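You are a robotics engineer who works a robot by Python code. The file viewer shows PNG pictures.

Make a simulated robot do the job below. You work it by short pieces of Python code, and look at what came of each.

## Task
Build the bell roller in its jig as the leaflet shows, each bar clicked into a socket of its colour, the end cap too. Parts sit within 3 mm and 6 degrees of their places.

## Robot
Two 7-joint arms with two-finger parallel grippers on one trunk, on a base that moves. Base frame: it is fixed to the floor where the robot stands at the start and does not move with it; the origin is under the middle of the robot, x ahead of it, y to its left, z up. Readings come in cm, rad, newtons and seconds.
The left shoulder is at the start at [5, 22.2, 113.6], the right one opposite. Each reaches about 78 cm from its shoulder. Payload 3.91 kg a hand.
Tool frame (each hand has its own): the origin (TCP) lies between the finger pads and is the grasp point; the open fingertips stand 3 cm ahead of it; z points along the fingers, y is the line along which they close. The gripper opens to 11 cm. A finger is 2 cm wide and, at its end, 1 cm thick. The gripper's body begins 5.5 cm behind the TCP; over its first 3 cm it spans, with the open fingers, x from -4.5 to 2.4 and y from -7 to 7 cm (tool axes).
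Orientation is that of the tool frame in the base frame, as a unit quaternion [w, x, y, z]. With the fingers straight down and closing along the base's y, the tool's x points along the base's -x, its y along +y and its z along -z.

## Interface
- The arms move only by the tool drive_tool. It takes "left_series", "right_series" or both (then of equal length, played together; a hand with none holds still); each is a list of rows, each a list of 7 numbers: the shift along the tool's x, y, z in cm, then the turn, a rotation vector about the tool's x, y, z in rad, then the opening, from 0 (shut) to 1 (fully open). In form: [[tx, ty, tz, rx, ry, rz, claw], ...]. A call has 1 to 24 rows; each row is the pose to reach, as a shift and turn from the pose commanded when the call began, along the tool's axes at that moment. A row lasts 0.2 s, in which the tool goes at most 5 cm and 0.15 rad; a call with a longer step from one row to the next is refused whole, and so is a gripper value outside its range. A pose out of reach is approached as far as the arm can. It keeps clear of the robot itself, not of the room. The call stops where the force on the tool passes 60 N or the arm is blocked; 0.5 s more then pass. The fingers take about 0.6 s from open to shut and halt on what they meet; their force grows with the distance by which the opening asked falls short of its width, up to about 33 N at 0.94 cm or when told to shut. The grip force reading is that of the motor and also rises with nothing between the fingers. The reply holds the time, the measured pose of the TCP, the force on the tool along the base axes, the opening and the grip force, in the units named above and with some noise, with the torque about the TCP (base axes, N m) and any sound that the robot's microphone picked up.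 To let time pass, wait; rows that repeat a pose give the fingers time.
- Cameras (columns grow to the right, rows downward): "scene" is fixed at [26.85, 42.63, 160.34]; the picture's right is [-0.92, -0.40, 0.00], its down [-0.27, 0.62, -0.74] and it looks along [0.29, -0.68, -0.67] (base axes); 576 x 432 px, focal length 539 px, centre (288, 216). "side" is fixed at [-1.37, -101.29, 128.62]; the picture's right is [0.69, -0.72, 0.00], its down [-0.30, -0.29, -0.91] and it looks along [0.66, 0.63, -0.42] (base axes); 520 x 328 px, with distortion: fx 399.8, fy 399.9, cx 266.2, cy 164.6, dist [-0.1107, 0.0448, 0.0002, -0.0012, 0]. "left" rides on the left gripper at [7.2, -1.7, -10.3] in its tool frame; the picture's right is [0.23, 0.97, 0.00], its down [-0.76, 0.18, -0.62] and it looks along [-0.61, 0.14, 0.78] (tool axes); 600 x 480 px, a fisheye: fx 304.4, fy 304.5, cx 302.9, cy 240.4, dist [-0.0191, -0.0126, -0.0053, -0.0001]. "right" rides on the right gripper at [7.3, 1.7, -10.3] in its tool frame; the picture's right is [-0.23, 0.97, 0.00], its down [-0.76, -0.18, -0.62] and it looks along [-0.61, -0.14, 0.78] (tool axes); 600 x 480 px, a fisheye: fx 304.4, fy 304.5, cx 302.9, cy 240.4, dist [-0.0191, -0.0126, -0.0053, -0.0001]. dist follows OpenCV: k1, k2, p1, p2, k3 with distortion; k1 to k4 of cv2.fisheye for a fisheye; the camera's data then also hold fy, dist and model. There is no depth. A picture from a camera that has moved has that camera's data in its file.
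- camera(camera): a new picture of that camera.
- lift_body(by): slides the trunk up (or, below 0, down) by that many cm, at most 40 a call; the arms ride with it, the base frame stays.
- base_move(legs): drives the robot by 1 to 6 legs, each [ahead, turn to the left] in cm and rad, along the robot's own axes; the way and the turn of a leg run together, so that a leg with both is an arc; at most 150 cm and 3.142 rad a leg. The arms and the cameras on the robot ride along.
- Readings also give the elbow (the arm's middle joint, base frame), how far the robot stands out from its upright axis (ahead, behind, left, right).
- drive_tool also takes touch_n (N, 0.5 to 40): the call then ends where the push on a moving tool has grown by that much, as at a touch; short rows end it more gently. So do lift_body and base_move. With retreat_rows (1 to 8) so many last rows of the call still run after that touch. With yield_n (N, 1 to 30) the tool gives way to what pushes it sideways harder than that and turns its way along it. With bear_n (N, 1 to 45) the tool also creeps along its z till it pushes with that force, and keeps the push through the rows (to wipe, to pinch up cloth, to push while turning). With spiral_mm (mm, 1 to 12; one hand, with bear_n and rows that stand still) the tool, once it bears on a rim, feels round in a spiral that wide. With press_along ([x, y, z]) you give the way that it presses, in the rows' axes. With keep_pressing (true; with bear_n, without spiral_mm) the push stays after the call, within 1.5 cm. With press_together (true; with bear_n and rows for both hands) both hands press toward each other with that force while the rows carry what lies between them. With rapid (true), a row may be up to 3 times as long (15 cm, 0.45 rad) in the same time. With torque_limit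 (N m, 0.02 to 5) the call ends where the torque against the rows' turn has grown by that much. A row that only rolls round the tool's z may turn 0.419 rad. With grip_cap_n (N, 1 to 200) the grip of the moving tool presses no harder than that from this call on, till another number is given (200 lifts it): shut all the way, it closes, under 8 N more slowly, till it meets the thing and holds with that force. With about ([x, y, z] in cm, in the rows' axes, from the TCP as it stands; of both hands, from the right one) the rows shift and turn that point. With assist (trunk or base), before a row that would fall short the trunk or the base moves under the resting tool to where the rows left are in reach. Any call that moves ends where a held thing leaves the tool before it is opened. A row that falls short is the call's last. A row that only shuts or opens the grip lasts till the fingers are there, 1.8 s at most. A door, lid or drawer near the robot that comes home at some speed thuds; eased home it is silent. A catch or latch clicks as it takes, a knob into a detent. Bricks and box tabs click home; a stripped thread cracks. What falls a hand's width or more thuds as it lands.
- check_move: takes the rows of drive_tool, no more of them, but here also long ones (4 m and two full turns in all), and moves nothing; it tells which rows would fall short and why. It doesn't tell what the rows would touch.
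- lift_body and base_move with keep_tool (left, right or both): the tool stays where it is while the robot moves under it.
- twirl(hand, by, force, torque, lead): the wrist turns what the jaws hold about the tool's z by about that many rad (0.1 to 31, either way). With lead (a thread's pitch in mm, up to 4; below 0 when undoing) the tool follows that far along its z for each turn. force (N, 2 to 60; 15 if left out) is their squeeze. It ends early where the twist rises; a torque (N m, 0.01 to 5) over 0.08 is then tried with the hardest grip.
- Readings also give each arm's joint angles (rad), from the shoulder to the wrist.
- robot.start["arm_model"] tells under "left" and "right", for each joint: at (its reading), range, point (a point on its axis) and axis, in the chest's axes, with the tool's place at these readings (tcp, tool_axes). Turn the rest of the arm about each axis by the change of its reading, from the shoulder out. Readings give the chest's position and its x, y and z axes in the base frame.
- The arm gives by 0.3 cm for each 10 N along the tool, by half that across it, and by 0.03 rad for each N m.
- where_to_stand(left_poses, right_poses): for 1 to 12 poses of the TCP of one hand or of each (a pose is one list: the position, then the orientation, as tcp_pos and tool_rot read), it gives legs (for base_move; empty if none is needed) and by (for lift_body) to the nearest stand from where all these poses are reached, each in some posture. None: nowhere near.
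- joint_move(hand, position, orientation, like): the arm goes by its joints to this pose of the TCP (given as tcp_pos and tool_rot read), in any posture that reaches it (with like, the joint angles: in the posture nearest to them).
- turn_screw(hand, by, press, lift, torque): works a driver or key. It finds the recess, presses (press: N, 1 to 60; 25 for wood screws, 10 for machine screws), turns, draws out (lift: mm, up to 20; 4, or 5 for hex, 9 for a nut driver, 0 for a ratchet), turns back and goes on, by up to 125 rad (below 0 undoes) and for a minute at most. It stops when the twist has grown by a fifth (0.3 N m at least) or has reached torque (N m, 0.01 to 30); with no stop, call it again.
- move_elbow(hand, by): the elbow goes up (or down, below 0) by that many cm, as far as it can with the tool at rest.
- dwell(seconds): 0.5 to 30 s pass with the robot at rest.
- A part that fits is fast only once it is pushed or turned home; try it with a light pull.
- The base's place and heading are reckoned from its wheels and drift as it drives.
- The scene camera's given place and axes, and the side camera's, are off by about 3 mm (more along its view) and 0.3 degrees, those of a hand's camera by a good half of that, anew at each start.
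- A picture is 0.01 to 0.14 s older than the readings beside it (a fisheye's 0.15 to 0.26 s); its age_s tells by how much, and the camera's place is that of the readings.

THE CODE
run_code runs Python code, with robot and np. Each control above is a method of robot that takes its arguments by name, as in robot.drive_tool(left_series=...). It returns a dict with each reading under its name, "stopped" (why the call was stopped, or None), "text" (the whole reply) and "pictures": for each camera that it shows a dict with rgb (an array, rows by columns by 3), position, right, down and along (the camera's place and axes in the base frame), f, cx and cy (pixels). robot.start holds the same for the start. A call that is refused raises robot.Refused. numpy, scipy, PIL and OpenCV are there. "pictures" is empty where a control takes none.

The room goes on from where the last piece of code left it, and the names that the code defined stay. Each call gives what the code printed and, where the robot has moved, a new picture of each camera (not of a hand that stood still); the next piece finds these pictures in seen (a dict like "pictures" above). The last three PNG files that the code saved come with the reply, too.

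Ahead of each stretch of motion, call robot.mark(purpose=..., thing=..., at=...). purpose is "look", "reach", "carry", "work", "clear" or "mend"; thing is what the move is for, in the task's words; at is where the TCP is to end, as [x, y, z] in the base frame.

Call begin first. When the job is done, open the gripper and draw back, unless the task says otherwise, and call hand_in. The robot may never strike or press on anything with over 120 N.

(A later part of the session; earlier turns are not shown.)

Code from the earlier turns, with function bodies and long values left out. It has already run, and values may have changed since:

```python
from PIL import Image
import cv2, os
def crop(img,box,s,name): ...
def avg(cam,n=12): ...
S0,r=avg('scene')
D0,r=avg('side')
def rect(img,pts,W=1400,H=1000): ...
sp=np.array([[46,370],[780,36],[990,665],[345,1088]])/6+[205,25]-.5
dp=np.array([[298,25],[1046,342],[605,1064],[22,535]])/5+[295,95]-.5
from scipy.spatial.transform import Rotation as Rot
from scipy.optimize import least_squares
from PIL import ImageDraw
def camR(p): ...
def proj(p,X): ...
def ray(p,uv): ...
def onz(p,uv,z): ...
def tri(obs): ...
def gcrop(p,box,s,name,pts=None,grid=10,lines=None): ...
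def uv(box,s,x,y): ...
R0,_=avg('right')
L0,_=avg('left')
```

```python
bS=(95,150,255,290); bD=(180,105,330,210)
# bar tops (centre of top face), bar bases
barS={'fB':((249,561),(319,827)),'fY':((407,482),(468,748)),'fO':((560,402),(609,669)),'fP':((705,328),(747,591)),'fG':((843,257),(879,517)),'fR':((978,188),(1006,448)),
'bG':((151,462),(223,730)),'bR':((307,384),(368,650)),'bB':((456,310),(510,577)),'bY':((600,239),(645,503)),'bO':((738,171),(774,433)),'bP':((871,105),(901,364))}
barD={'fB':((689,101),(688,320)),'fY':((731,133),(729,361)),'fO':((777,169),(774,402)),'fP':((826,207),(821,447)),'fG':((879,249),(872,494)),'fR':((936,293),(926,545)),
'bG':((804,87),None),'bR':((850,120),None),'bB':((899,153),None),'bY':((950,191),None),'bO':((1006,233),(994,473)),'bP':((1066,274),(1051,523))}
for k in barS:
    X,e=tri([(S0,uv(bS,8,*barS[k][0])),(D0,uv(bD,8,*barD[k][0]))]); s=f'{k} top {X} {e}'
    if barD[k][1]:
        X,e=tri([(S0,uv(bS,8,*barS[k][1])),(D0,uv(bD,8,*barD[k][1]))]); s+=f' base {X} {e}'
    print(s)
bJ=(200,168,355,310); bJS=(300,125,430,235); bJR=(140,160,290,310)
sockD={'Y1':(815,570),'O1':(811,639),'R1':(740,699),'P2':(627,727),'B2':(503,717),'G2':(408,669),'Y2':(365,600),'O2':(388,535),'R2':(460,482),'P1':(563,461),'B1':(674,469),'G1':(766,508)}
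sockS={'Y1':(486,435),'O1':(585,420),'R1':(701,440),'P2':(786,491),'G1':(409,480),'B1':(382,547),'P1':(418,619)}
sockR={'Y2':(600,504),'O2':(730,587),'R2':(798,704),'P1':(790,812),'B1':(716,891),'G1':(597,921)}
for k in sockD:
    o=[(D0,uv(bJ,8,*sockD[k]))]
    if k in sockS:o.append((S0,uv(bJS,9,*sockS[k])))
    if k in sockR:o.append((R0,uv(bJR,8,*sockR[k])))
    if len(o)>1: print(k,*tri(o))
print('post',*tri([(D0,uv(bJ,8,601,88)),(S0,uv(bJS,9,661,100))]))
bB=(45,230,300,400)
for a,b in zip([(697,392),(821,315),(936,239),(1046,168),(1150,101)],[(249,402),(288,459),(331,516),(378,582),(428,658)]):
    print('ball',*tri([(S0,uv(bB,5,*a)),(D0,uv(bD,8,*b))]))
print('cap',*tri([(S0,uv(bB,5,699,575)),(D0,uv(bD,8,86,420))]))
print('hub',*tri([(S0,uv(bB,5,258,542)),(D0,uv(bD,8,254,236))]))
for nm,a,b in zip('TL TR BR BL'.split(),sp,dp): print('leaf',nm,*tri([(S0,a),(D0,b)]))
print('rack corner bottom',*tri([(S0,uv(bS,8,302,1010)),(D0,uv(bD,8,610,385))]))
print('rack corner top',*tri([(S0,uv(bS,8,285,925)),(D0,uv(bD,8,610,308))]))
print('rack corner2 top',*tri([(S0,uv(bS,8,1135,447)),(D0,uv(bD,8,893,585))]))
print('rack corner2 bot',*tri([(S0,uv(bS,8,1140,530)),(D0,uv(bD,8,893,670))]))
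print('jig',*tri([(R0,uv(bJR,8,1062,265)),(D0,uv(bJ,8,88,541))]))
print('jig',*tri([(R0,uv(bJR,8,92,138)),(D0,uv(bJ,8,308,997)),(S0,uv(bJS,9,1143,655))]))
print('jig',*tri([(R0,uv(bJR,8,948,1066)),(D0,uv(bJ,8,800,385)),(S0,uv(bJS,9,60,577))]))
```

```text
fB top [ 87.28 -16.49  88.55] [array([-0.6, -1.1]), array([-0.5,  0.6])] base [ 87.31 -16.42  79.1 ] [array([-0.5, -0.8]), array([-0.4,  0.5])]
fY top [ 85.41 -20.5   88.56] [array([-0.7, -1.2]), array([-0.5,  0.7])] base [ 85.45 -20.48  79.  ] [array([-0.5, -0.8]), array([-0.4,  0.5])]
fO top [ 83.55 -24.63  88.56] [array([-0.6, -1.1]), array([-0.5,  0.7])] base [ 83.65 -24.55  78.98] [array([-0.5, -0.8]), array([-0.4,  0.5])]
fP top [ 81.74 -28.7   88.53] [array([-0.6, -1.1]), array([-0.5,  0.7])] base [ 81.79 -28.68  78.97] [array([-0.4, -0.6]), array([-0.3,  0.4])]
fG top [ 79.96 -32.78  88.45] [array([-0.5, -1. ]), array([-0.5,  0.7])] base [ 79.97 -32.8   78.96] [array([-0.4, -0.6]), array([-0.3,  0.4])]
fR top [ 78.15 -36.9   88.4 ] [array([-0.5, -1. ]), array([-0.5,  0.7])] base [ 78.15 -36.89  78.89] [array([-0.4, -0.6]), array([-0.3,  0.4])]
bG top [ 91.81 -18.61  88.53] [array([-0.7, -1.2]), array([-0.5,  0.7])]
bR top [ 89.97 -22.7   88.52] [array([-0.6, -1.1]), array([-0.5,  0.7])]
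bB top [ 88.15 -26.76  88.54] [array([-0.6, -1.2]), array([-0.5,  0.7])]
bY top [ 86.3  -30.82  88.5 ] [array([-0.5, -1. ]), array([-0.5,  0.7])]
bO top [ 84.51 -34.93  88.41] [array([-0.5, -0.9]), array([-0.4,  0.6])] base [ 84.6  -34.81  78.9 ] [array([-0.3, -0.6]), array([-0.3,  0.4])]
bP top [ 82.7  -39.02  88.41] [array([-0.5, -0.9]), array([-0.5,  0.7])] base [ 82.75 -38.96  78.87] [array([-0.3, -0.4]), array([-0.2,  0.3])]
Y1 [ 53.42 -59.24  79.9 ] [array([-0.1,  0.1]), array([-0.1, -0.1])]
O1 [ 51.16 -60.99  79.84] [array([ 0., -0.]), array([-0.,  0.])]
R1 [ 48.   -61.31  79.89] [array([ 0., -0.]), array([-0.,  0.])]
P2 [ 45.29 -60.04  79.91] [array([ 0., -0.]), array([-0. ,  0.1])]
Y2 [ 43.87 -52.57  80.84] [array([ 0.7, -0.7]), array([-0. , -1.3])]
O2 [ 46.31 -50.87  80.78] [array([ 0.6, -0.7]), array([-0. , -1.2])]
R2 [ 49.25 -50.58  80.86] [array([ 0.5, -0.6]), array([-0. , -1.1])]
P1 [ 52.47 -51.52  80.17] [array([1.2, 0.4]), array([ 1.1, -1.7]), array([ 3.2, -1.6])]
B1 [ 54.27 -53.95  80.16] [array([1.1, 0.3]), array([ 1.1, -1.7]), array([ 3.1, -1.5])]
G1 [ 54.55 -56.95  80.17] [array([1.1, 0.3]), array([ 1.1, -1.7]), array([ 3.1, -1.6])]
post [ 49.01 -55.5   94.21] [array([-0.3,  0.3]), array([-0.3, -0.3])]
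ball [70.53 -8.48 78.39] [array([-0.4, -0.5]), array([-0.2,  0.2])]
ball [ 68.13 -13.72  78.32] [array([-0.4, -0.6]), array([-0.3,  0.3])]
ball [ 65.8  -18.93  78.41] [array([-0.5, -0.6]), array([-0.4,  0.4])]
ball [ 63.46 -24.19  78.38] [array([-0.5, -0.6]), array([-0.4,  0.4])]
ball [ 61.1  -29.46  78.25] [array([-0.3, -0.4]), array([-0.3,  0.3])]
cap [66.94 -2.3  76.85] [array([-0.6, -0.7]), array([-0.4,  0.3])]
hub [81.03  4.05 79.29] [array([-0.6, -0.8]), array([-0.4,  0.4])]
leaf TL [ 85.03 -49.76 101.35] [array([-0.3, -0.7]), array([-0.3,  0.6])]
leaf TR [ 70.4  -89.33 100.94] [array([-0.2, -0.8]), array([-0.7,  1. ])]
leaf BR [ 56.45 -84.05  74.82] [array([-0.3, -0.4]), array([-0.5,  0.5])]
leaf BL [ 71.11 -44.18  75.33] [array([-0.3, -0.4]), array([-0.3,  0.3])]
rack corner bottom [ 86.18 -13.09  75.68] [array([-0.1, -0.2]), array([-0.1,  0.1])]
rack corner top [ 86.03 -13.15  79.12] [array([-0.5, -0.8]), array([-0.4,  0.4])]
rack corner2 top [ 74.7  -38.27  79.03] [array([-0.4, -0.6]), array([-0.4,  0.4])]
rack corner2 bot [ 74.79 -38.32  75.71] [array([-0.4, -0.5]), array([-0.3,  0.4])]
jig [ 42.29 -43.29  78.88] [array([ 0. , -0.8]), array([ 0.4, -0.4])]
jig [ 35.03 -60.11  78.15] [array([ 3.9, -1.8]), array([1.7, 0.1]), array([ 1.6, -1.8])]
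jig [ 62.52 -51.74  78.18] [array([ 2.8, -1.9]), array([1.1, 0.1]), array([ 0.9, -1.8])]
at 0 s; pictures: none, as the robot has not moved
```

```python
gcrop(R0,(0,0,600,300),2,'a.png',grid=20)
gcrop(L0,(0,0,600,320),2,'b.png',grid=20)
gcrop(S0,(0,0,576,432),2,'c.png',grid=20)
for nm,p,u_,z in [('tab FR',R0,(87,136),75),('tab FL',R0,(569,231),75),('tab FL',L0,(373,292),75),('tab FR',S0,(474,187),75),('tab edge',S0,(167,400),75),('tab BR',S0,(372,134),75),('tab BR',D0,(496,287),75),
 ('wheel',R0,(395,8),4),('wheel',R0,(485,12),4),('wheel',L0,(380,22),4),('stroller wheel',S0,(450,362),0),('stroller wheel',S0,(520,290),0),('leg',R0,(208,76),0),('leg',R0,(455,126),0),('leg',L0,(333,148),0)]:
    print(nm,onz(p,u_,z))
```

```text
tab FR [ 24.61 -72.17  75.  ]
tab FL [66.76 21.73 75.  ]
tab FL [67.42 21.78 75.  ]
tab FR [ 25.54 -71.83  75.  ]
tab edge [64.48  7.62 75.  ]
tab BR [ 55.82 -84.54  75.  ]
tab BR [ 72.32 -93.89  75.  ]
wheel [15.64  0.69  4.  ]
wheel [15.77 39.96  4.  ]
wheel [13.13 22.12  4.  ]
stroller wheel [ 16.7  -73.22   0.  ]
stroller wheel [  -1.92 -115.73    0.  ]
leg [ 26.88 -72.33   0.  ]
leg [67.34 21.63 -0.  ]
leg [67.21 19.81  0.  ]
at 0 s; pictures: a.png, b.png, c.png
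```

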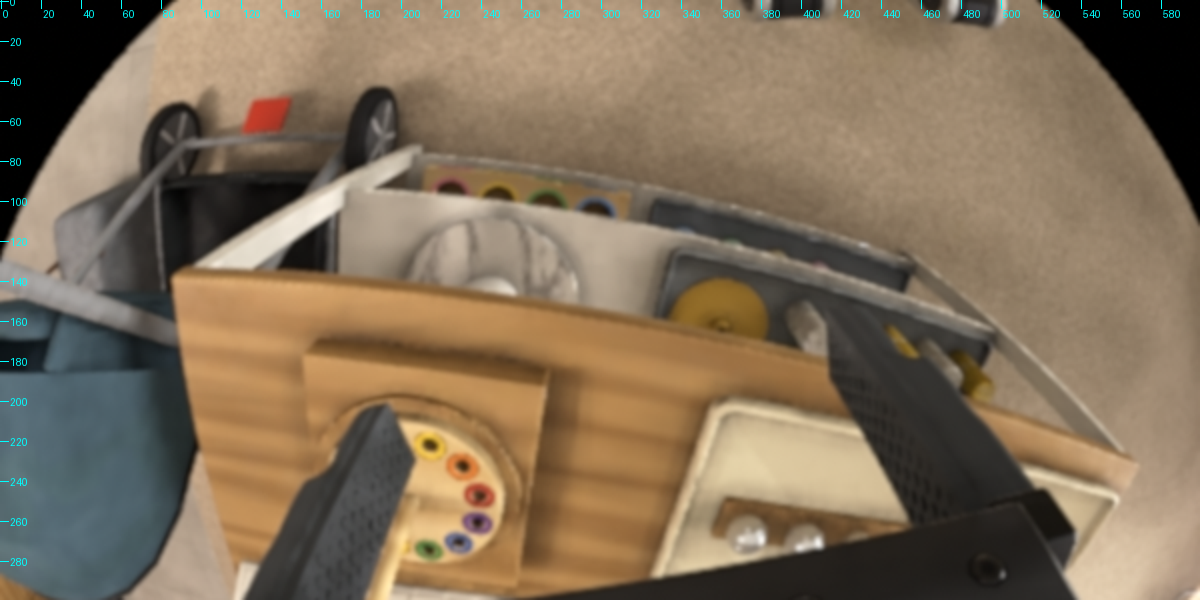

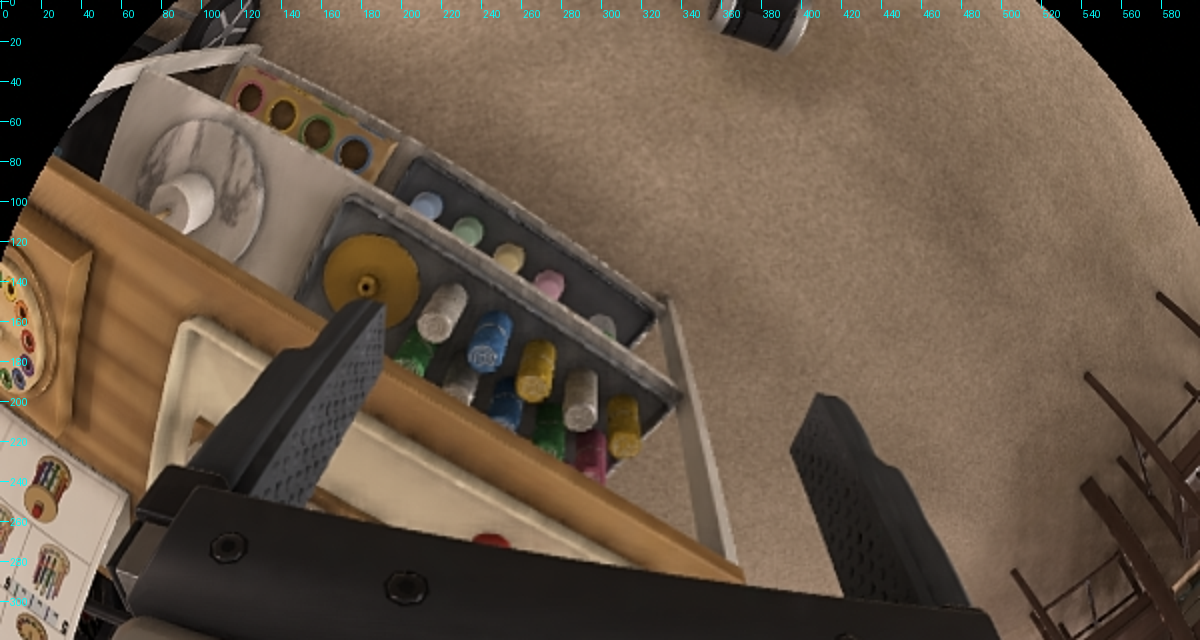

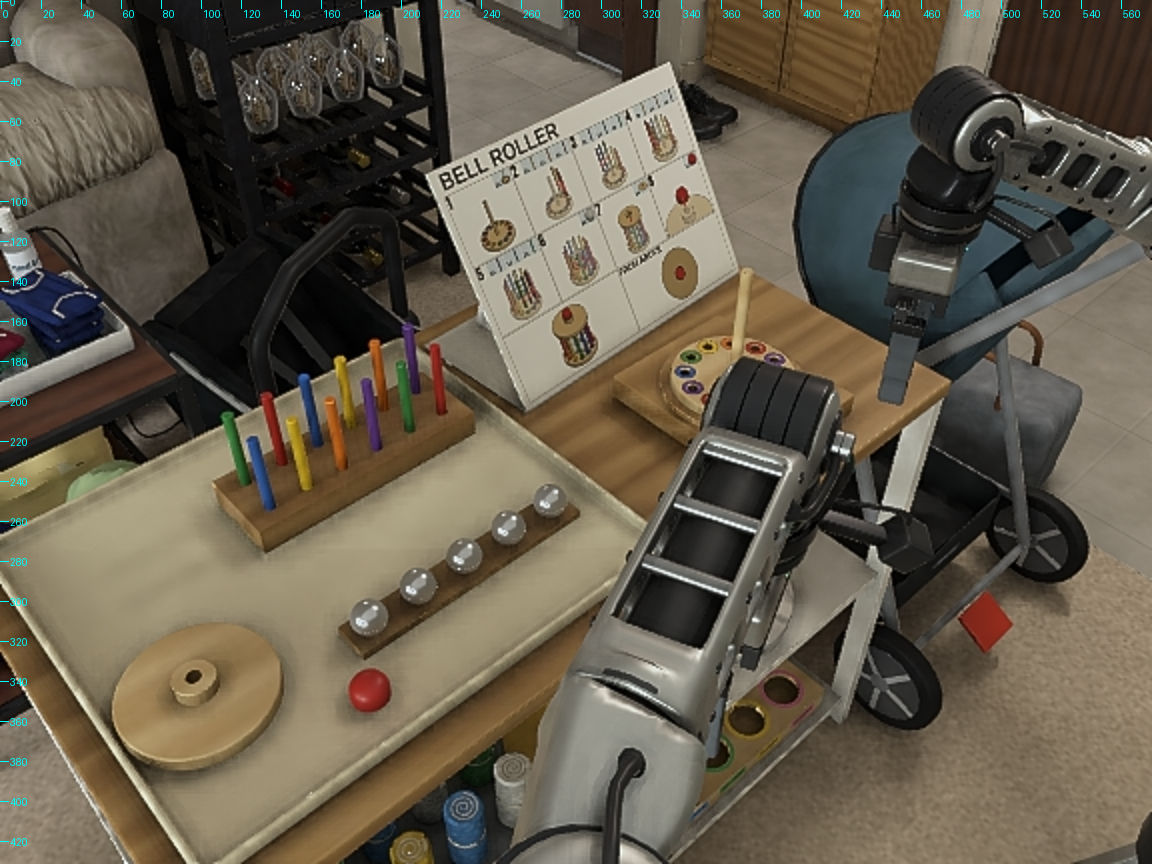

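```python
print(tri([(R0,(485,6)),(L0,(379,14))]))
print(tri([(R0,(500,10)),(L0,(400,18))]))
print(tri([(R0,(470,8)),(L0,(358,10))]))
for z in (0,10,20,30,40): print(z,onz(R0,(395,8),z),onz(R0,(485,12),z),onz(L0,(383,25),z),onz(L0,(300,0),z),onz(R0,(300,0),z),onz(R0,(440,0),z))
gcrop(R0,(340,0,540,50),6,'a.png',grid=20)
gcrop(L0,(300,0,480,50),6,'b.png',grid=20)
gcrop(D0,(0,0,260,328),4,'c.png',grid=20)
def Rdown(yaw,tilt=0.):
    # yaw: heading of the side opposite to the camera; tilt>0: fingers point forward (away from camera side)
    R=np.array([[-1,0,0],[0,1,0],[0,0,-1.]])
    return Rot.from_euler('z',yaw).as_matrix()@Rot.from_euler('y',-tilt).as_matrix()@R
def quat(R):
    q=Rot.from_matrix(R).as_quat(); return [q[3],q[0],q[1],q[2]]
def q2R(q): return Rot.from_quat([q[1],q[2],q[3],q[0]]).as_matrix()
H=-0.4216
pts=[(91.8,-18.6,88),(82.7,-39,88),(53.4,-59.2,90),(48,-61.3,90),(81,4,80),(61,-29.5,80),(49.4,-56,100)]
for t in (0,.4):
  poses=[list(p)+quat(Rdown(H,t)) for p in pts]
  for side in ('left_poses','right_poses'):
    print(t,side,robot.where_to_stand(**{side:poses})['text'])
```

```text
(array([16.67, 12.05, 46.96]), [array([0. , 0.2]), array([ 0.1, -0.2])])
(array([16.64, 16.18, 48.27]), [array([ 0.2, -1.8]), array([-1.2,  1.9])])
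(array([17.5 ,  7.57, 46.38]), [array([ 0. , -0.8]), array([-0.5,  0.8])])
0 [15.39  1.93  0.  ] [15.53 42.6   0.  ] [13.41 24.37  0.  ] [12.3  -6.39  0.  ] [  7.26 -31.66   0.  ] [11.84 21.51  0.  ]
10 [16.01 -1.17 10.  ] [16.14 36.01 10.  ] [14.6  22.06 10.  ] [13.59 -6.01 10.  ] [  8.58 -31.88  10.  ] [12.77 16.73 10.  ]
20 [16.63 -4.27 20.  ] [16.75 29.43 20.  ] [15.79 19.76 20.  ] [14.87 -5.63 20.  ] [  9.9 -32.1  20. ] [13.69 11.95 20.  ]
30 [17.25 -7.37 30.  ] [17.36 22.84 30.  ] [16.98 17.46 30.  ] [16.16 -5.25 30.  ] [ 11.21 -32.32  30.  ] [14.62  7.18 30.  ]
40 [ 17.87 -10.46  40.  ] [17.97 16.25 40.  ] [18.17 15.16 40.  ] [17.44 -4.87 40.  ] [ 12.53 -32.53  40.  ] [15.54  2.4  40.  ]
0 left_poses legs: [[0.0, -0.785], [21.21, 0.0], [0.0, -0.785]]
by: -10.0
0 right_poses legs: [[22.5, 0.0], [0.0, 0.524]]
by: -10.0
0.4 left_poses legs: [[0.0, -0.464], [16.77, 0.0], [0.0, -1.107]]
by: 0.0
0.4 right_poses legs: [[22.5, 0.0], [0.0, 0.524]]
by: 0.0
at 0 s; pictures: scene, side, a.png, b.png, c.png
```

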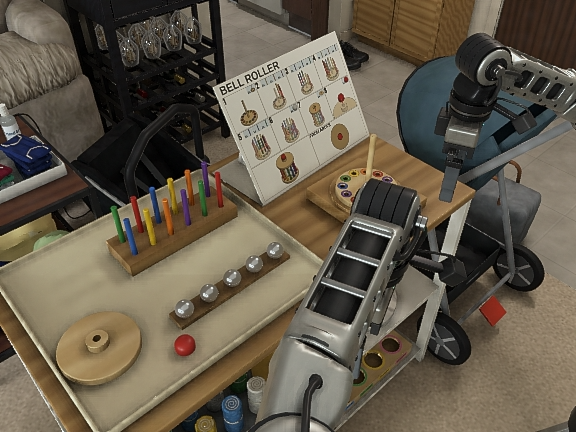

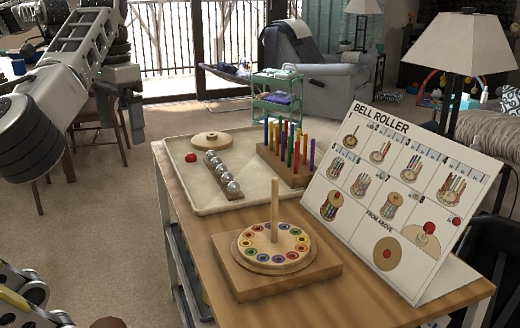

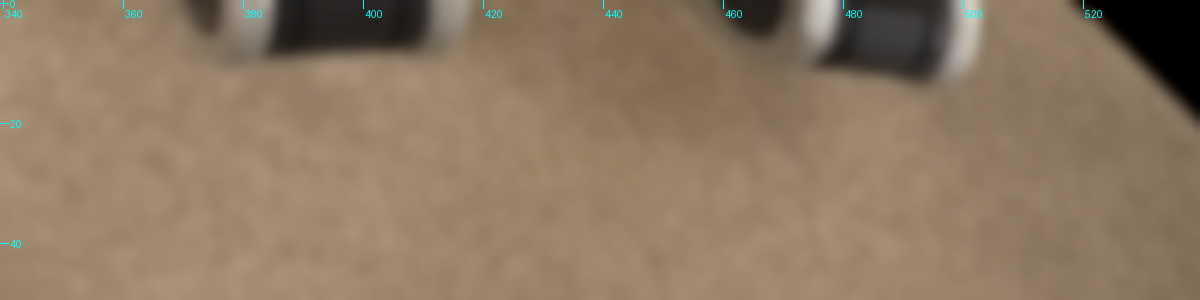

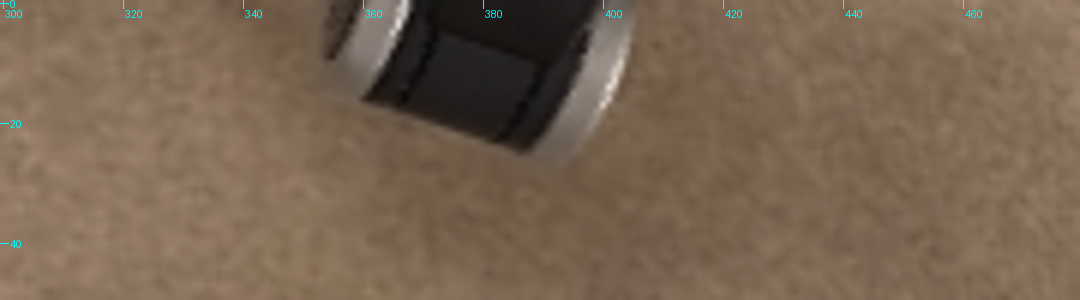

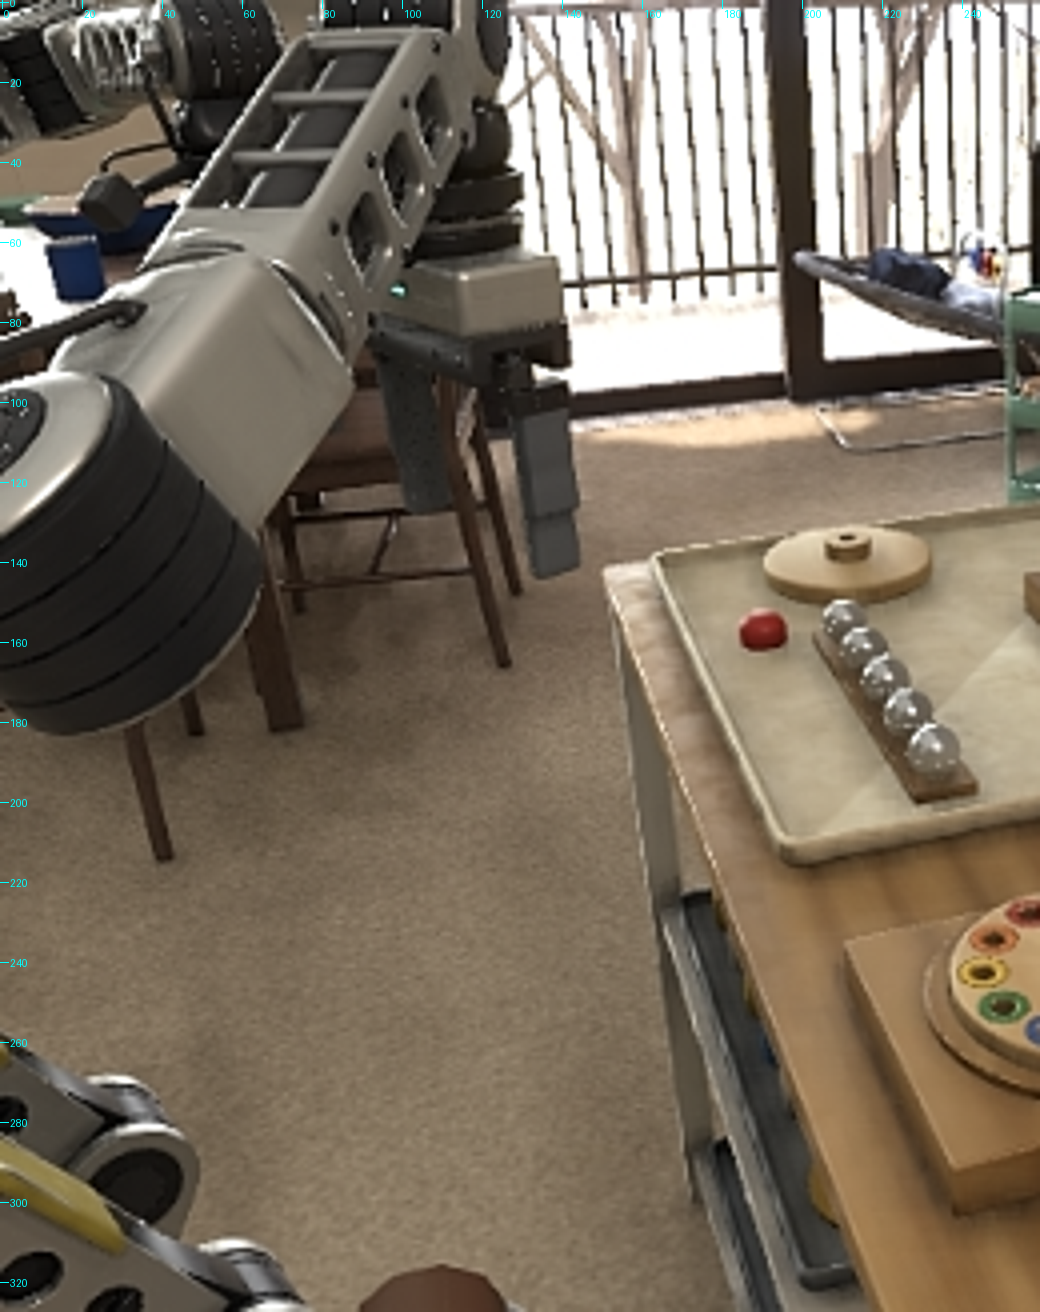

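```python
AM=robot.start['arm_model']['left']
def fk(q):
    R=np.eye(3);t=np.zeros(3);pts=[]
    for i in range(7):
        a=np.array(AM['axis'][i]);p=np.array(AM['point'][i]);a=a/np.linalg.norm(a)
        pts.append(R@p+t)
        Ri=Rot.from_rotvec(a*(q[i]-AM['at'][i])).as_matrix()
        t=R@(p-Ri@p)+t;R=R@Ri
    return R@np.array(AM['tcp'])+t,R@np.array(AM['tool_axes']).T,pts
lo,hi=np.array(AM['range']).T
def ik(p,R,q0):
    def f(q):
        a,b,_=fk(q); return np.r_[a-p,20*Rot.from_matrix(b@R.T).as_rotvec(),0.05*(q-q0),0.1*((q-(lo+hi)/2)/(hi-lo)*2)**5]
    s=least_squares(f,np.clip(q0,lo+.01,hi-.01),bounds=(lo,hi)); return s.x,np.linalg.norm(s.fun[:6])
def chk(bx,by,th):
    Rb=Rot.from_euler('z',th).as_matrix();q=np.array(AM['at'])
    for nm,p,yaw in [('bY',(86.3,-30.8,89),-50),('bG',(91.8,-18.6,89),-10),('bG',(91.8,-18.6,95),-110),('O1',(51.2,-61,91),10),('O1',(51.2,-61,106),-10),('Y1',(53.4,-59.2,106),-130),('bell',(61,-29.5,80),-24),('bell',(68,-13.7,80),-24),('wheel',(81,4,81),-24),('cap',(67,-2.3,78.5),-24),('top',(49.4,-56,101),-24)]:
        q,e=ik(Rb.T@(np.array(p)-[bx,by,113.65]),Rb.T@Rdown(np.radians(yaw)),q)
        print(nm,round(e,2),q,Rb@fk(q)[2][3]+[bx,by,113.65])
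L,th=23.8,-1.2; rr=L/-th
print(rr*np.sin(-th),-rr*(1-np.cos(th)))
chk(rr*np.sin(-th),-rr*(1-np.cos(th)),th)
```

```text
18.485441871683324 -12.646571202879308
bY 0.0 [ 1.48  1.34 -1.66  1.21 -1.53  1.4  -2.95] [ 70.73  -6.95 112.73]
bG 0.0 [ 1.41  1.55 -1.62  1.11 -1.48  1.38 -2.57] [ 69.62  -0.84 113.14]
bG 0.0 [-0.9   2.48 -0.91  1.13 -2.68 -1.05 -1.98] [ 65.89 -19.33 126.66]
O1 15.59 [-1.06  2.57  0.41  1.72 -2.86 -0.13  0.71] [ 63.83 -25.1  124.52]
O1 17.64 [-0.71  2.57  0.32  1.72 -2.86 -0.47  0.57] [ 62.09 -20.22 131.69]
Y1 16.81 [-0.67  2.57  0.25  1.71 -2.86 -0.52 -1.55] [ 61.93 -19.51 132.28]
bell 0.0 [-0.92  2.24  0.09  2.13 -1.72  0.58 -1.36] [ 68.47 -15.8  123.28]
bell 0.0 [-0.46  2.18 -0.79  2.16 -1.77  0.2  -1.73] [ 67.51  -7.98 127.28]
wheel 0.0 [-0.75  2.11 -1.21  1.57 -2.31 -0.59 -1.33] [ 69.3   -8.74 123.1 ]
cap 0.0 [-0.74  2.2  -1.07  2.15 -1.26 -0.33 -2.38] [ 68.55 -10.98 124.98]
top 2.99 [-1.15  2.57  1.17  1.55 -1.22  1.33 -1.48] [ 63.37 -26.36 123.51]
at 0 s; pictures: none, as the robot has not moved
```

```python
def chk(bx,by,th):
    Rb=Rot.from_euler('z',th).as_matrix();q=np.array(AM['at'])
    for nm,p,yaw in [('fR',(78.1,-36.9,89),10),('bP',(82.7,-39,89),10),('bG',(91.8,-18.6,89),10),('bG',(91.8,-18.6,95),40),('R1',(48,-61.3,91),-13),('O1',(51.2,-61,91),10),('O1',(51.2,-61,106),10),('B1',(54.2,-54,91),80),('P1',(52.5,-51.5,91),-50),('bell',(61,-29.5,80),-24),('bell',(68,-13.7,80),0),('wheel',(81,4,81),30),('cap',(67,-2.3,78.5),20),('top',(49.4,-56,101),-24)]:
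        q,e=ik(Rb.T@(np.array(p)-[bx,by,113.65]),Rb.T@Rdown(np.radians(yaw)),q)
        print(nm,round(e,2),q,Rb@fk(q)[2][3]+[bx,by,113.65])
chk(18.5,-12.6,-1.2)
```

```text
fR 0.0 [ 1.52  1.26 -1.69  1.44 -1.56  1.4  -1.58] [ 70.84  -9.38 112.86]
bP 0.0 [ 1.5   1.13 -1.66  1.13 -1.53  1.41 -1.77] [ 70.56 -13.18 112.41]
bG 0.0 [ 1.41  1.55 -1.62  1.11 -1.48  1.38 -2.22] [ 69.64  -0.82 113.14]
bG 0.0 [ 1.5   1.57 -1.48  1.13 -1.58  1.58 -1.69] [ 69.49  -0.29 113.67]
R1 0.0 [ 1.53  0.28 -1.63  1.05 -1.57  1.49 -1.4 ] [ 57.4  -34.1  112.28]
O1 0.0 [ 1.56  0.33 -1.68  1.03 -1.52  1.46 -1.06] [ 58.64 -33.27 113.01]
O1 0.0 [ 1.88  0.28 -1.79  0.94 -1.25  1.65 -1.13] [ 57.05 -32.87 122.2 ]
B1 0.0 [ 1.66  0.6  -1.84  1.43 -1.46  1.37  0.27] [ 64.45 -27.58 115.52]
P1 0.0 [ 1.64  0.66 -1.78  1.58 -1.52  1.4  -1.9 ] [ 65.52 -26.19 114.86]
bell 0.0 [ 1.27  1.39 -1.8   2.12 -1.91  1.16 -1.55] [ 70.45  -5.05 111.09]
bell 0.0 [ 1.07  1.93 -1.8   2.16 -1.85  0.9  -1.63] [ 64.86   8.33 117.39]
wheel 0.0 [ 1.2   2.14 -1.97  1.57 -1.32  0.87 -2.12] [ 60.41  13.02 118.11]
cap 0.0 [ 0.93  2.16 -2.    2.15 -1.86  0.58 -1.53] [ 60.57  11.77 121.87]
top 0.0 [ 1.82  0.47 -1.76  1.37 -1.34  1.55 -1.49] [ 61.58 -29.83 120.12]
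at 0 s; pictures: none, as the robot has not moved
```

```python
robot.mark(purpose="reach",thing="red bar",at=[31,-44.5,104])
r=robot.base_move(legs=[[23.8,-1.2]])
print(r['text'])
```

```text
t: 3.4
left_tcp_pos: [30.32, -44.68, 104.11]
left_tool_rot: [0.0, 0.569, 0.823, 0.0]
left_force: [-0.5, 0.6, 0.1]
left_moment: [0.04, -0.01, -0.02]
left_gripper_width: 10.99
left_grip_force: 0.0
left_joint angles: [1.82, 0.281, -1.503, 1.869, -1.3, 1.628, -1.536]
left_elbow: [56.95, -33.76, 120.87]
right_tcp_pos: [-4.56, -53.06, 106.2]
right_tool_rot: [0.0, 0.569, 0.822, 0.0]
right_force: [-0.9, 0.1, 0.2]
right_moment: [-0.01, -0.01, -0.01]
right_gripper_width: 11.04
right_grip_force: 0.2
right_joint angles: [0.894, 1.461, -0.403, 2.183, -1.33, 2.011, -2.407]
right_elbow: [-26.65, -39.52, 112.7]
trunk travel left (down, up): [-37.8, 10.5]
robot x, y, heading: [18.49, -12.48, -1.215]
stands out: [39.9, 29.3, 33.6, 58.3]
chest position: [18.44, -12.56, 113.68]
chest axes: [[0.3521, -0.936, 0.0003], [0.936, 0.3521, 0.0001], [-0.0002, 0.0002, 1.0]]
at 3 s; pictures: scene, right, left, side
```

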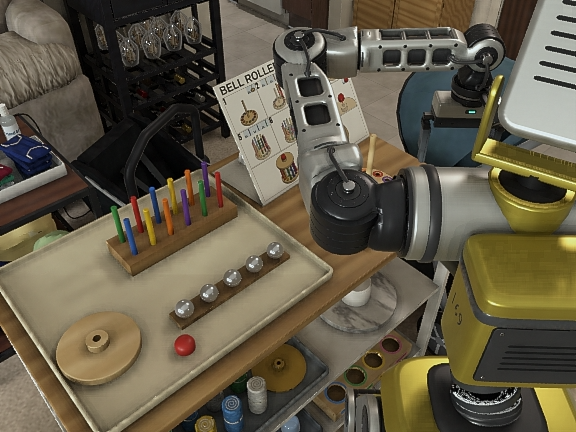

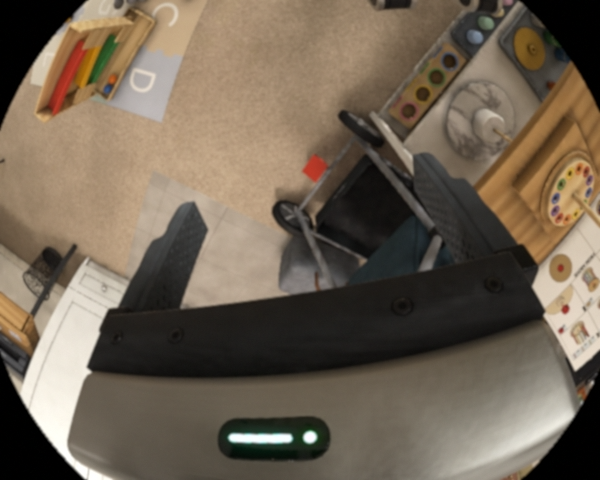

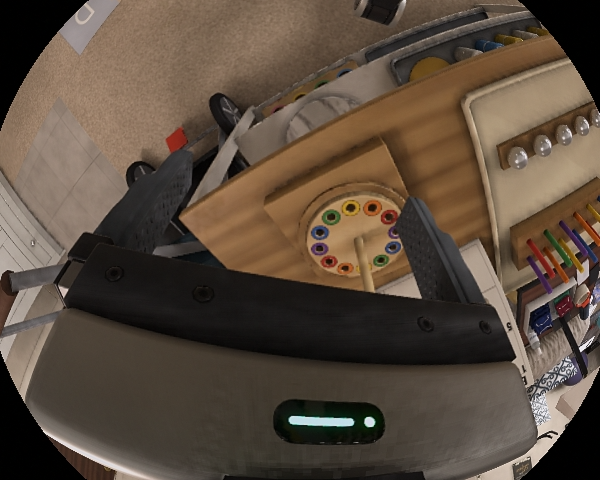

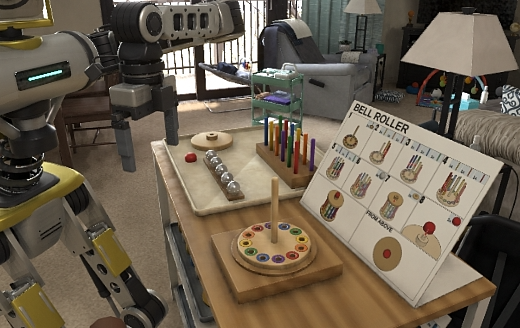

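```python
def avg(cam,n=8):
    ims=[];ps=[];Rs=[]
    for i in range(n):
        p=robot.camera(camera=cam)['pictures'][cam]
        ims.append(p['rgb'].astype(np.float32));ps.append(p['position']);Rs.append(camR(p))
    p=dict(p); p['f32']=np.mean(ims,0); p['rgb']=np.clip(p['f32']+.5,0,255).astype(np.uint8)
    p['position']=np.mean(ps,0); p['psd']=np.std(ps,0)
    U,_,Vt=np.linalg.svd(np.mean(Rs,0)); R=U@Vt
    p['right'],p['down'],p['along']=R
    p['rsd']=np.std([Rot.from_matrix(x@R.T).as_rotvec() for x in Rs],0)
    return p
L1=avg('left',12); print(L1['position'],L1['psd'],L1['rsd']*1000)
names=['R1','O1','Y1','G1','B1','P1','R2','O2','Y2','G2','B2','P2']
def ring(cx,cy,z,rad,a0): 
    a=a0+np.arange(12)*np.pi/6
    return np.stack([cx+rad*np.cos(a),cy+rad*np.sin(a),np.full(12,z)],1)
def f(x):
    X=ring(*x);e=[]
    for i,k in enumerate(names):
        e+=list(proj(D0,X[i])[0]-uv(bJ,8,*sockD[k]))
        if k in sockS: e+=list(proj(S0,X[i])[0]-uv(bJS,9,*sockS[k]))
    return e
s=least_squares(f,[49.3,-55.8,79.9,5.5,-1.8]);print(s.x,np.degrees(s.x[4]),np.std(s.fun)); ringW=s.x
gcrop(L1,(290,170,420,300),9,'a.png',pts=proj(L1,ring(*ringW)))
topsW={}
for k in barS: topsW[k]=tri([(S0,uv(bS,8,*barS[k][0])),(D0,uv(bD,8,*barD[k][0]))])[0]
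ballsW=np.array([[70.53,-8.48,78.39],[68.13,-13.72,78.32],[65.8,-18.93,78.41],[63.46,-24.19,78.38],[61.1,-29.46,78.25]])
gcrop(L1,(480,90,600,310),6,'b.png',pts=np.r_[proj(L1,list(topsW.values())),proj(L1,ballsW)])
```

```text
[ 26.39 -38.55 114.74] [0. 0. 0.] [0. 0. 0.]
[ 48.94 -55.54  79.94   5.84  -1.73] -99.32576626181134 0.1893761749825886
at 3 s; pictures: a.png, b.png
```

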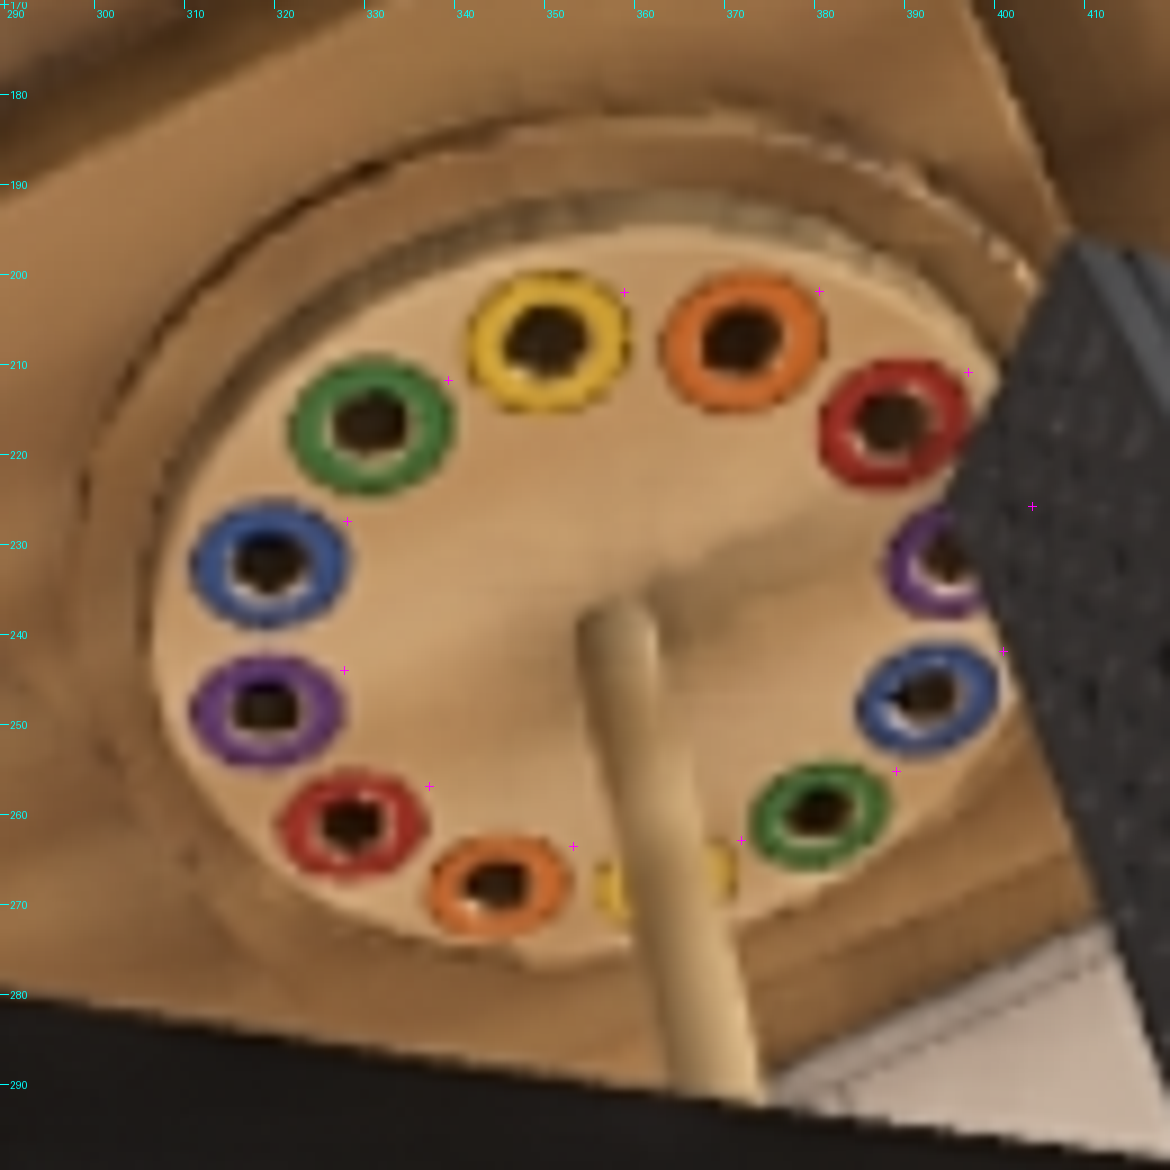

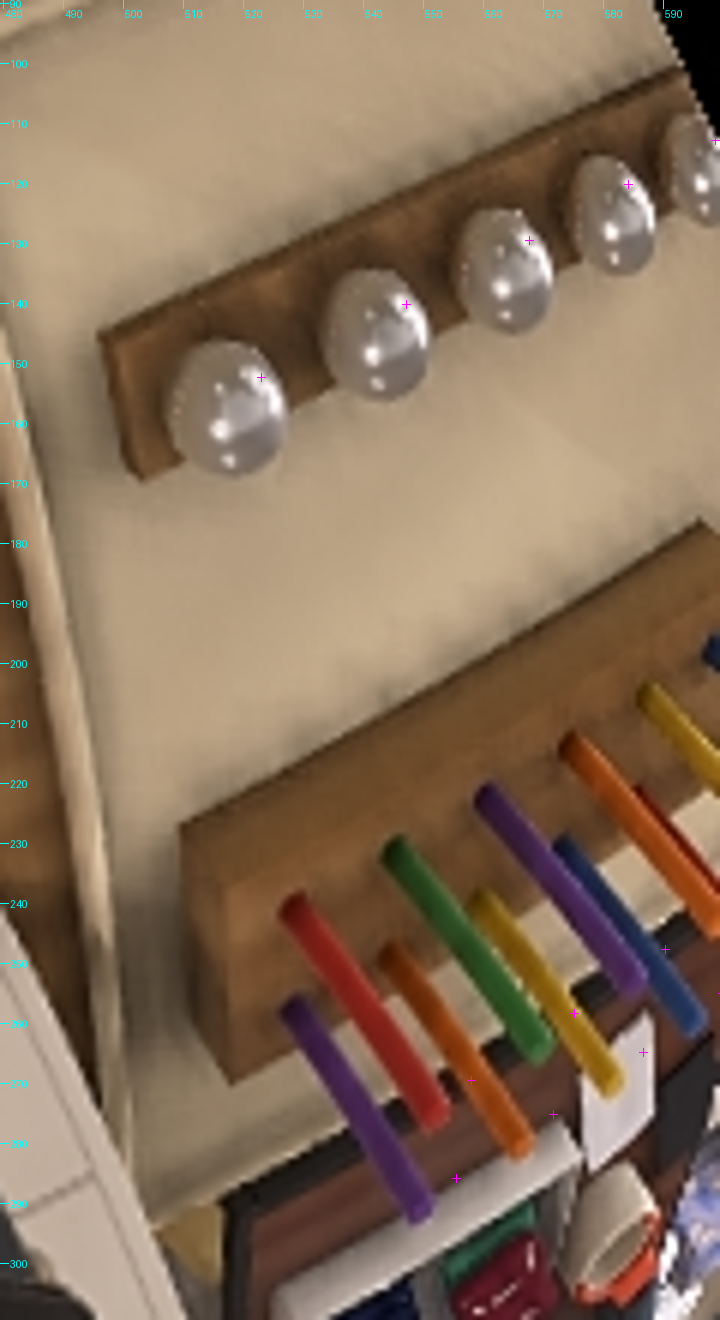

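```python
b1=(290,170,420,300); b2=(480,90,600,310)
sockL1={'Y2':(549,341),'O2':(743,342),'R2':(895,425),'G2':(371,425),'B2':(270,564),'P2':(267,711),'R1':(352,824),'O1':(498,886),'G1':(820,815),'B1':(927,698)}
topL1={'fR':(432,1116),'fG':(538,1048),'fP':(634,982),'bP':(419,1209),'bO':(521,1146),'bY':(611,1083),'bB':(694,1023)}
ballL1={4:(227,408),3:(375,335),2:(503,270),1:(611,215)}
def T(x,X):
    X=np.atleast_2d(X);c=np.array([65,-35,80.])
    return (X-c)@Rot.from_euler('z',x[2]).as_matrix().T+c+[x[0],x[1],x[3]]
RW=ring(*ringW)
def f(x):
    e=[]
    for k,v in sockL1.items(): e+=list(proj(L1,T(x,RW[names.index(k)]))[0]-uv(b1,9,*v))
    for k,v in topL1.items(): e+=list(proj(L1,T(x,topsW[k]))[0]-uv(b2,6,*v))
    for k,v in ballL1.items(): e+=list(proj(L1,T(x,ballsW[k]))[0]-uv(b2,6,*v))
    return e
s=least_squares(f,[0,0,0,0]);print(s.x,np.degrees(s.x[2]),s.fun.reshape(-1,2).T); Tx=s.x
s2=least_squares(lambda x:f(np.r_[x,0]),[0,0,0]);print(s2.x,np.degrees(s2.x[2]),s2.fun.reshape(-1,2).T)
print({k:T(Tx,v)[0] for k,v in topsW.items()}); print(T(Tx,ringW[:3]))
print(r['left_tcp_pos'],r['left_tool_rot'])
```

```text
[-0.36 -1.49 -0.01  0.1 ] -0.47107978625470937 [[-0.36 -0.27 -0.4  -0.04  0.1   0.24  0.36  0.24  0.26  0.15  0.29  0.25  0.04 -0.07 -0.36  0.13  0.02 -0.27  0.2   0.13 -0.49]
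 [ 0.07 -0.19 -0.42  0.21  0.12 -0.    0.18 -0.08 -0.24 -0.24 -0.31 -0.11  0.25  0.28  0.11  0.39  0.49  0.13  0.1  -0.03 -0.43]]
[-0.3  -1.52 -0.01] -0.44553524159252333 [[-0.24 -0.21 -0.39  0.15  0.32  0.46  0.55  0.39  0.32  0.17  0.03 -0.02 -0.25 -0.29 -0.6  -0.12 -0.24 -0.55 -0.11 -0.19 -0.8 ]
 [ 0.11 -0.16 -0.42  0.23  0.1  -0.07  0.08 -0.2  -0.35 -0.32 -0.5  -0.28  0.09  0.07 -0.08  0.21  0.33  0.21  0.18  0.05 -0.37]]
{'fB': array([ 87.07, -18.17,  88.65]), 'fY': array([ 85.17, -22.17,  88.66]), 'fO': array([ 83.28, -26.28,  88.66]), 'fP': array([ 81.43, -30.33,  88.63]), 'fG': array([ 79.62, -34.39,  88.55]), 'fR': array([ 77.77, -38.5 ,  88.5 ]), 'bG': array([ 91.58, -20.33,  88.63]), 'bR': array([ 89.71, -24.4 ,  88.62]), 'bB': array([ 87.86, -28.44,  88.64]), 'bY': array([ 85.98, -32.49,  88.6 ]), 'bO': array([ 84.14, -36.59,  88.51]), 'bP': array([ 82.3 , -40.66,  88.51])}
[[ 48.42 -56.9   80.04]]
[30.32, -44.68, 104.11] [0.0, 0.569, 0.823, 0.0]
at 3 s; pictures: none, as the robot has not moved
```

```python
class St: pass
st=St(); st.p=np.array([30.30,-44.66,104.15]); st.R=Rdown(-1.2105); st.g=1.0; st.r=r; st.log=[]
def yawof(R): return np.arctan2(-R[1,0],-R[0,0])
def rowof(p,R,g):
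    return [float(v) for v in np.r_[st.R.T@(np.array(p)-st.p),Rot.from_matrix(st.R.T@R).as_rotvec(),g]]
def plan(wps,vmax=4.5,wmax=0.135,acc=1.6,dec=1.1):
    # wps: (pos, R, blend cm). returns list of (pos,R) rows along a blended path
    P=[st.p]+[np.array(w[0],float) for w in wps]; Rs=[st.R]+[w[1] for w in wps]; B=[0]+[w[2] for w in wps]
    Y=[np.zeros(3)]
    for R in Rs[1:]: Y.append(Rot.from_matrix(R@st.R.T).as_rotvec())
    Q=[np.r_[p,y] for p,y in zip(P,Y)]; D=[Q[0]]
    for i in range(1,len(Q)):
        if i<len(Q)-1 and B[i]>0:
            l0=np.linalg.norm(P[i]-P[i-1]);l1=np.linalg.norm(P[i+1]-P[i])
            a=Q[i]+(Q[i-1]-Q[i])*min(B[i]/l0,1 if i==1 else .5); b=Q[i]+(Q[i+1]-Q[i])*min(B[i]/l1,1 if i==len(Q)-2 else .5)
            D+=list(np.linspace(D[-1],a,30)[1:])
            D+=[(1-t)**2*a+2*t*(1-t)*Q[i]+t*t*b for t in np.linspace(0,1,30)[1:]]
        else: D+=list(np.linspace(D[-1],Q[i],30)[1:])
    D=np.array(D); d=np.diff(D,axis=0)
    ds=np.maximum(np.linalg.norm(d[:,:3],axis=1),np.linalg.norm(d[:,3:],axis=1)*vmax/wmax)+1e-9
    S=np.r_[0,np.cumsum(ds)]; g=np.linspace(0,S[-1],1000); gm=(g[1:]+g[:-1])/2
    v=np.minimum(vmax,np.minimum(np.sqrt(2*acc*gm),np.sqrt(2*dec*(S[-1]-gm))))
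    t=np.r_[0,np.cumsum(np.diff(g)/v)]; n=max(1,int(np.ceil(t[-1])))
    ss=np.interp(np.arange(1,n+1)*t[-1]/n,t,g)
    X=np.stack([np.interp(ss,S,D[:,j]) for j in range(6)],1)
    return [(x[:3],Rot.from_rotvec(x[3:]).as_matrix()@st.R) for x in X]
def show(r):
    R=q2R(r['left_tool_rot'])
    print('t',r['t'],'stop:',r['stopped'],'pos',r['left_tcp_pos'],'err',np.array(r['left_tcp_pos'])-st.p,'rot err mrad',1000*Rot.from_matrix(R@st.R.T).as_rotvec(),'yaw %.1f'%np.degrees(yawof(R)),'F',r['left_force'],'M',r['left_moment'],'w',r['left_gripper_width'],'gf',r['left_grip_force'])
    std=('t:','left_','right_','trunk','robot x','stands','chest')
    for l in r['text'].split('\n'):
        if not l.startswith(std): print('   >>',l)
def run(poses,g=None,**kw):
    if g is None: g=st.g
    gs=g if isinstance(g,(list,tuple)) else [g]*len(poses)
    rows=[rowof(p,R,x) for (p,R),x in zip(poses,gs)]
    r=robot.drive_tool(left_series=rows,**kw)
    st.p,st.R=np.array(poses[-1][0],float),poses[-1][1]; st.g=gs[-1]; st.r=r; st.log.append(r); show(r)
    return r
def check(poses):
    print(robot.check_move(left_series=[rowof(p,R,st.g) for p,R in poses])['text'])
def RD(deg): return Rdown(np.radians(deg))
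tops={k:T(Tx,v)[0] for k,v in topsW.items()}
tg=np.r_[tops['fR'][:2],93.2]
ps=plan([(tg+[-3,-.4,5],RD(2),6),(tg,RD(5),0)]); print(len(ps)); check(ps)
robot.mark(purpose="reach",thing="red bar",at=list(np.r_[tg[:2],89]))
r=run(ps,g=[1,.8,.6,.4]+[.24]*(len(ps)-4)); print(r['left_joint angles'],r['chest position'])
```

```text
15
every row is in reach
t 6.9 stop: None pos [77.81, -38.48, 92.95] err [ 0.04  0.02 -0.25] rot err mrad [-0.26  6.   -5.23] yaw 4.7 F [0.3, 0.1, -0.3] M [-0.02, 0.07, 0.01] w 2.63 gf 0.0
   >> left joints allow a turn about the tool's z of: [1.222, -4.538]
[1.606, 1.241, -1.669, 1.424, -1.546, 1.508, -1.667] [18.46, -12.59, 113.7]
at 7 s; pictures: scene, left, side
```

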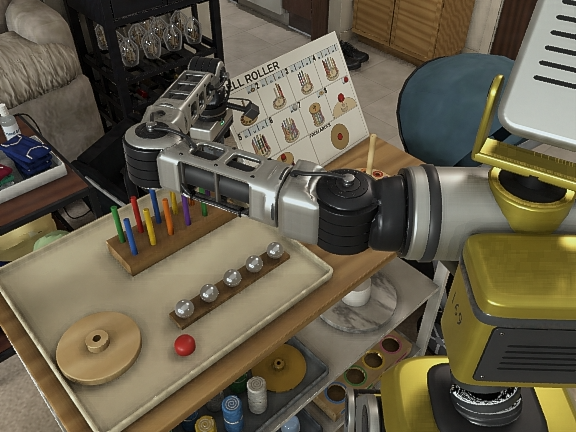

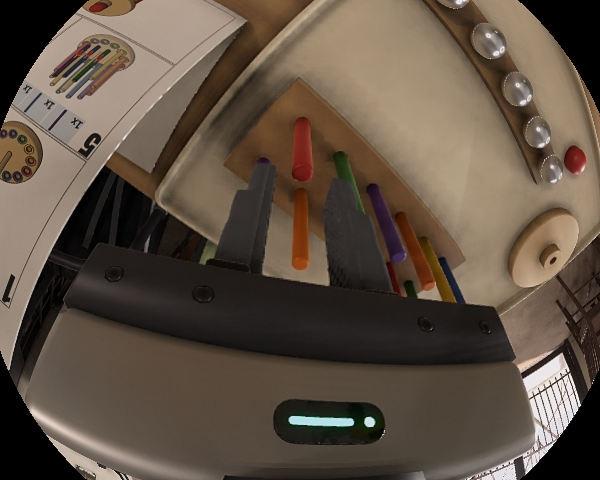

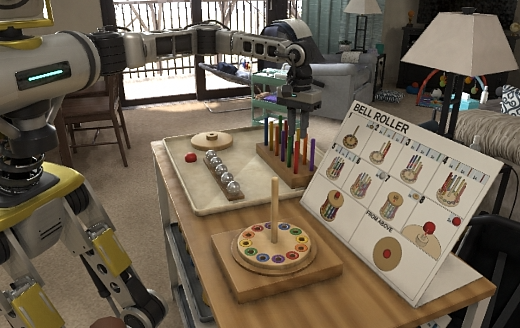

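```python
L2=avg('left',6); print(L2['position'],camR(L2),seen['left']['position'],camR(seen['left']))
Rt0=np.array(AM['tool_axes']).T
Mrot=camR(robot.start['pictures']['left'])@Rt0   # rows: cam axes in tool frame
print(Mrot)
def toolR(p): 
    U,_,Vt=np.linalg.svd(camR(p).T@Mrot); return U@Vt
for p,rr_ in ((L1,dict(left_tcp_pos=[30.32,-44.68,104.11])),(L2,r),(seen['left'],r)):
    R=toolR(p); print(R.T@(p['position']-rr_['left_tcp_pos']),R[:,2]*1000,np.degrees(yawof(R)))
bases={k:np.r_[v[:2],79.1] for k,v in tops.items()}
gcrop(L2,(220,100,470,310),5,'a.png',pts=np.r_[proj(L2,list(tops.values())),proj(L2,list(bases.values()))])
```

```text
[ 71.04 -40.96 103.54] [[-0.3   0.95 -0.  ]
 [ 0.75  0.24  0.62]
 [ 0.59  0.19 -0.78]] [ 71.04 -40.96 103.54] [[-0.3   0.95 -0.  ]
 [ 0.75  0.24  0.62]
 [ 0.59  0.19 -0.78]]
[[ 0.23  0.97 -0.  ]
 [-0.76  0.18 -0.62]
 [-0.61  0.14  0.78]]
[  7.12  -1.51 -10.63] [   -0.16    -0.14 -1000.  ] -69.32368604097438
[  6.97  -1.95 -10.57] [   -1.98    -2.08 -1000.  ] 4.576381302212491
[  6.97  -1.95 -10.57] [   -1.98    -2.08 -1000.  ] 4.576381316172416
at 7 s; pictures: a.png
```

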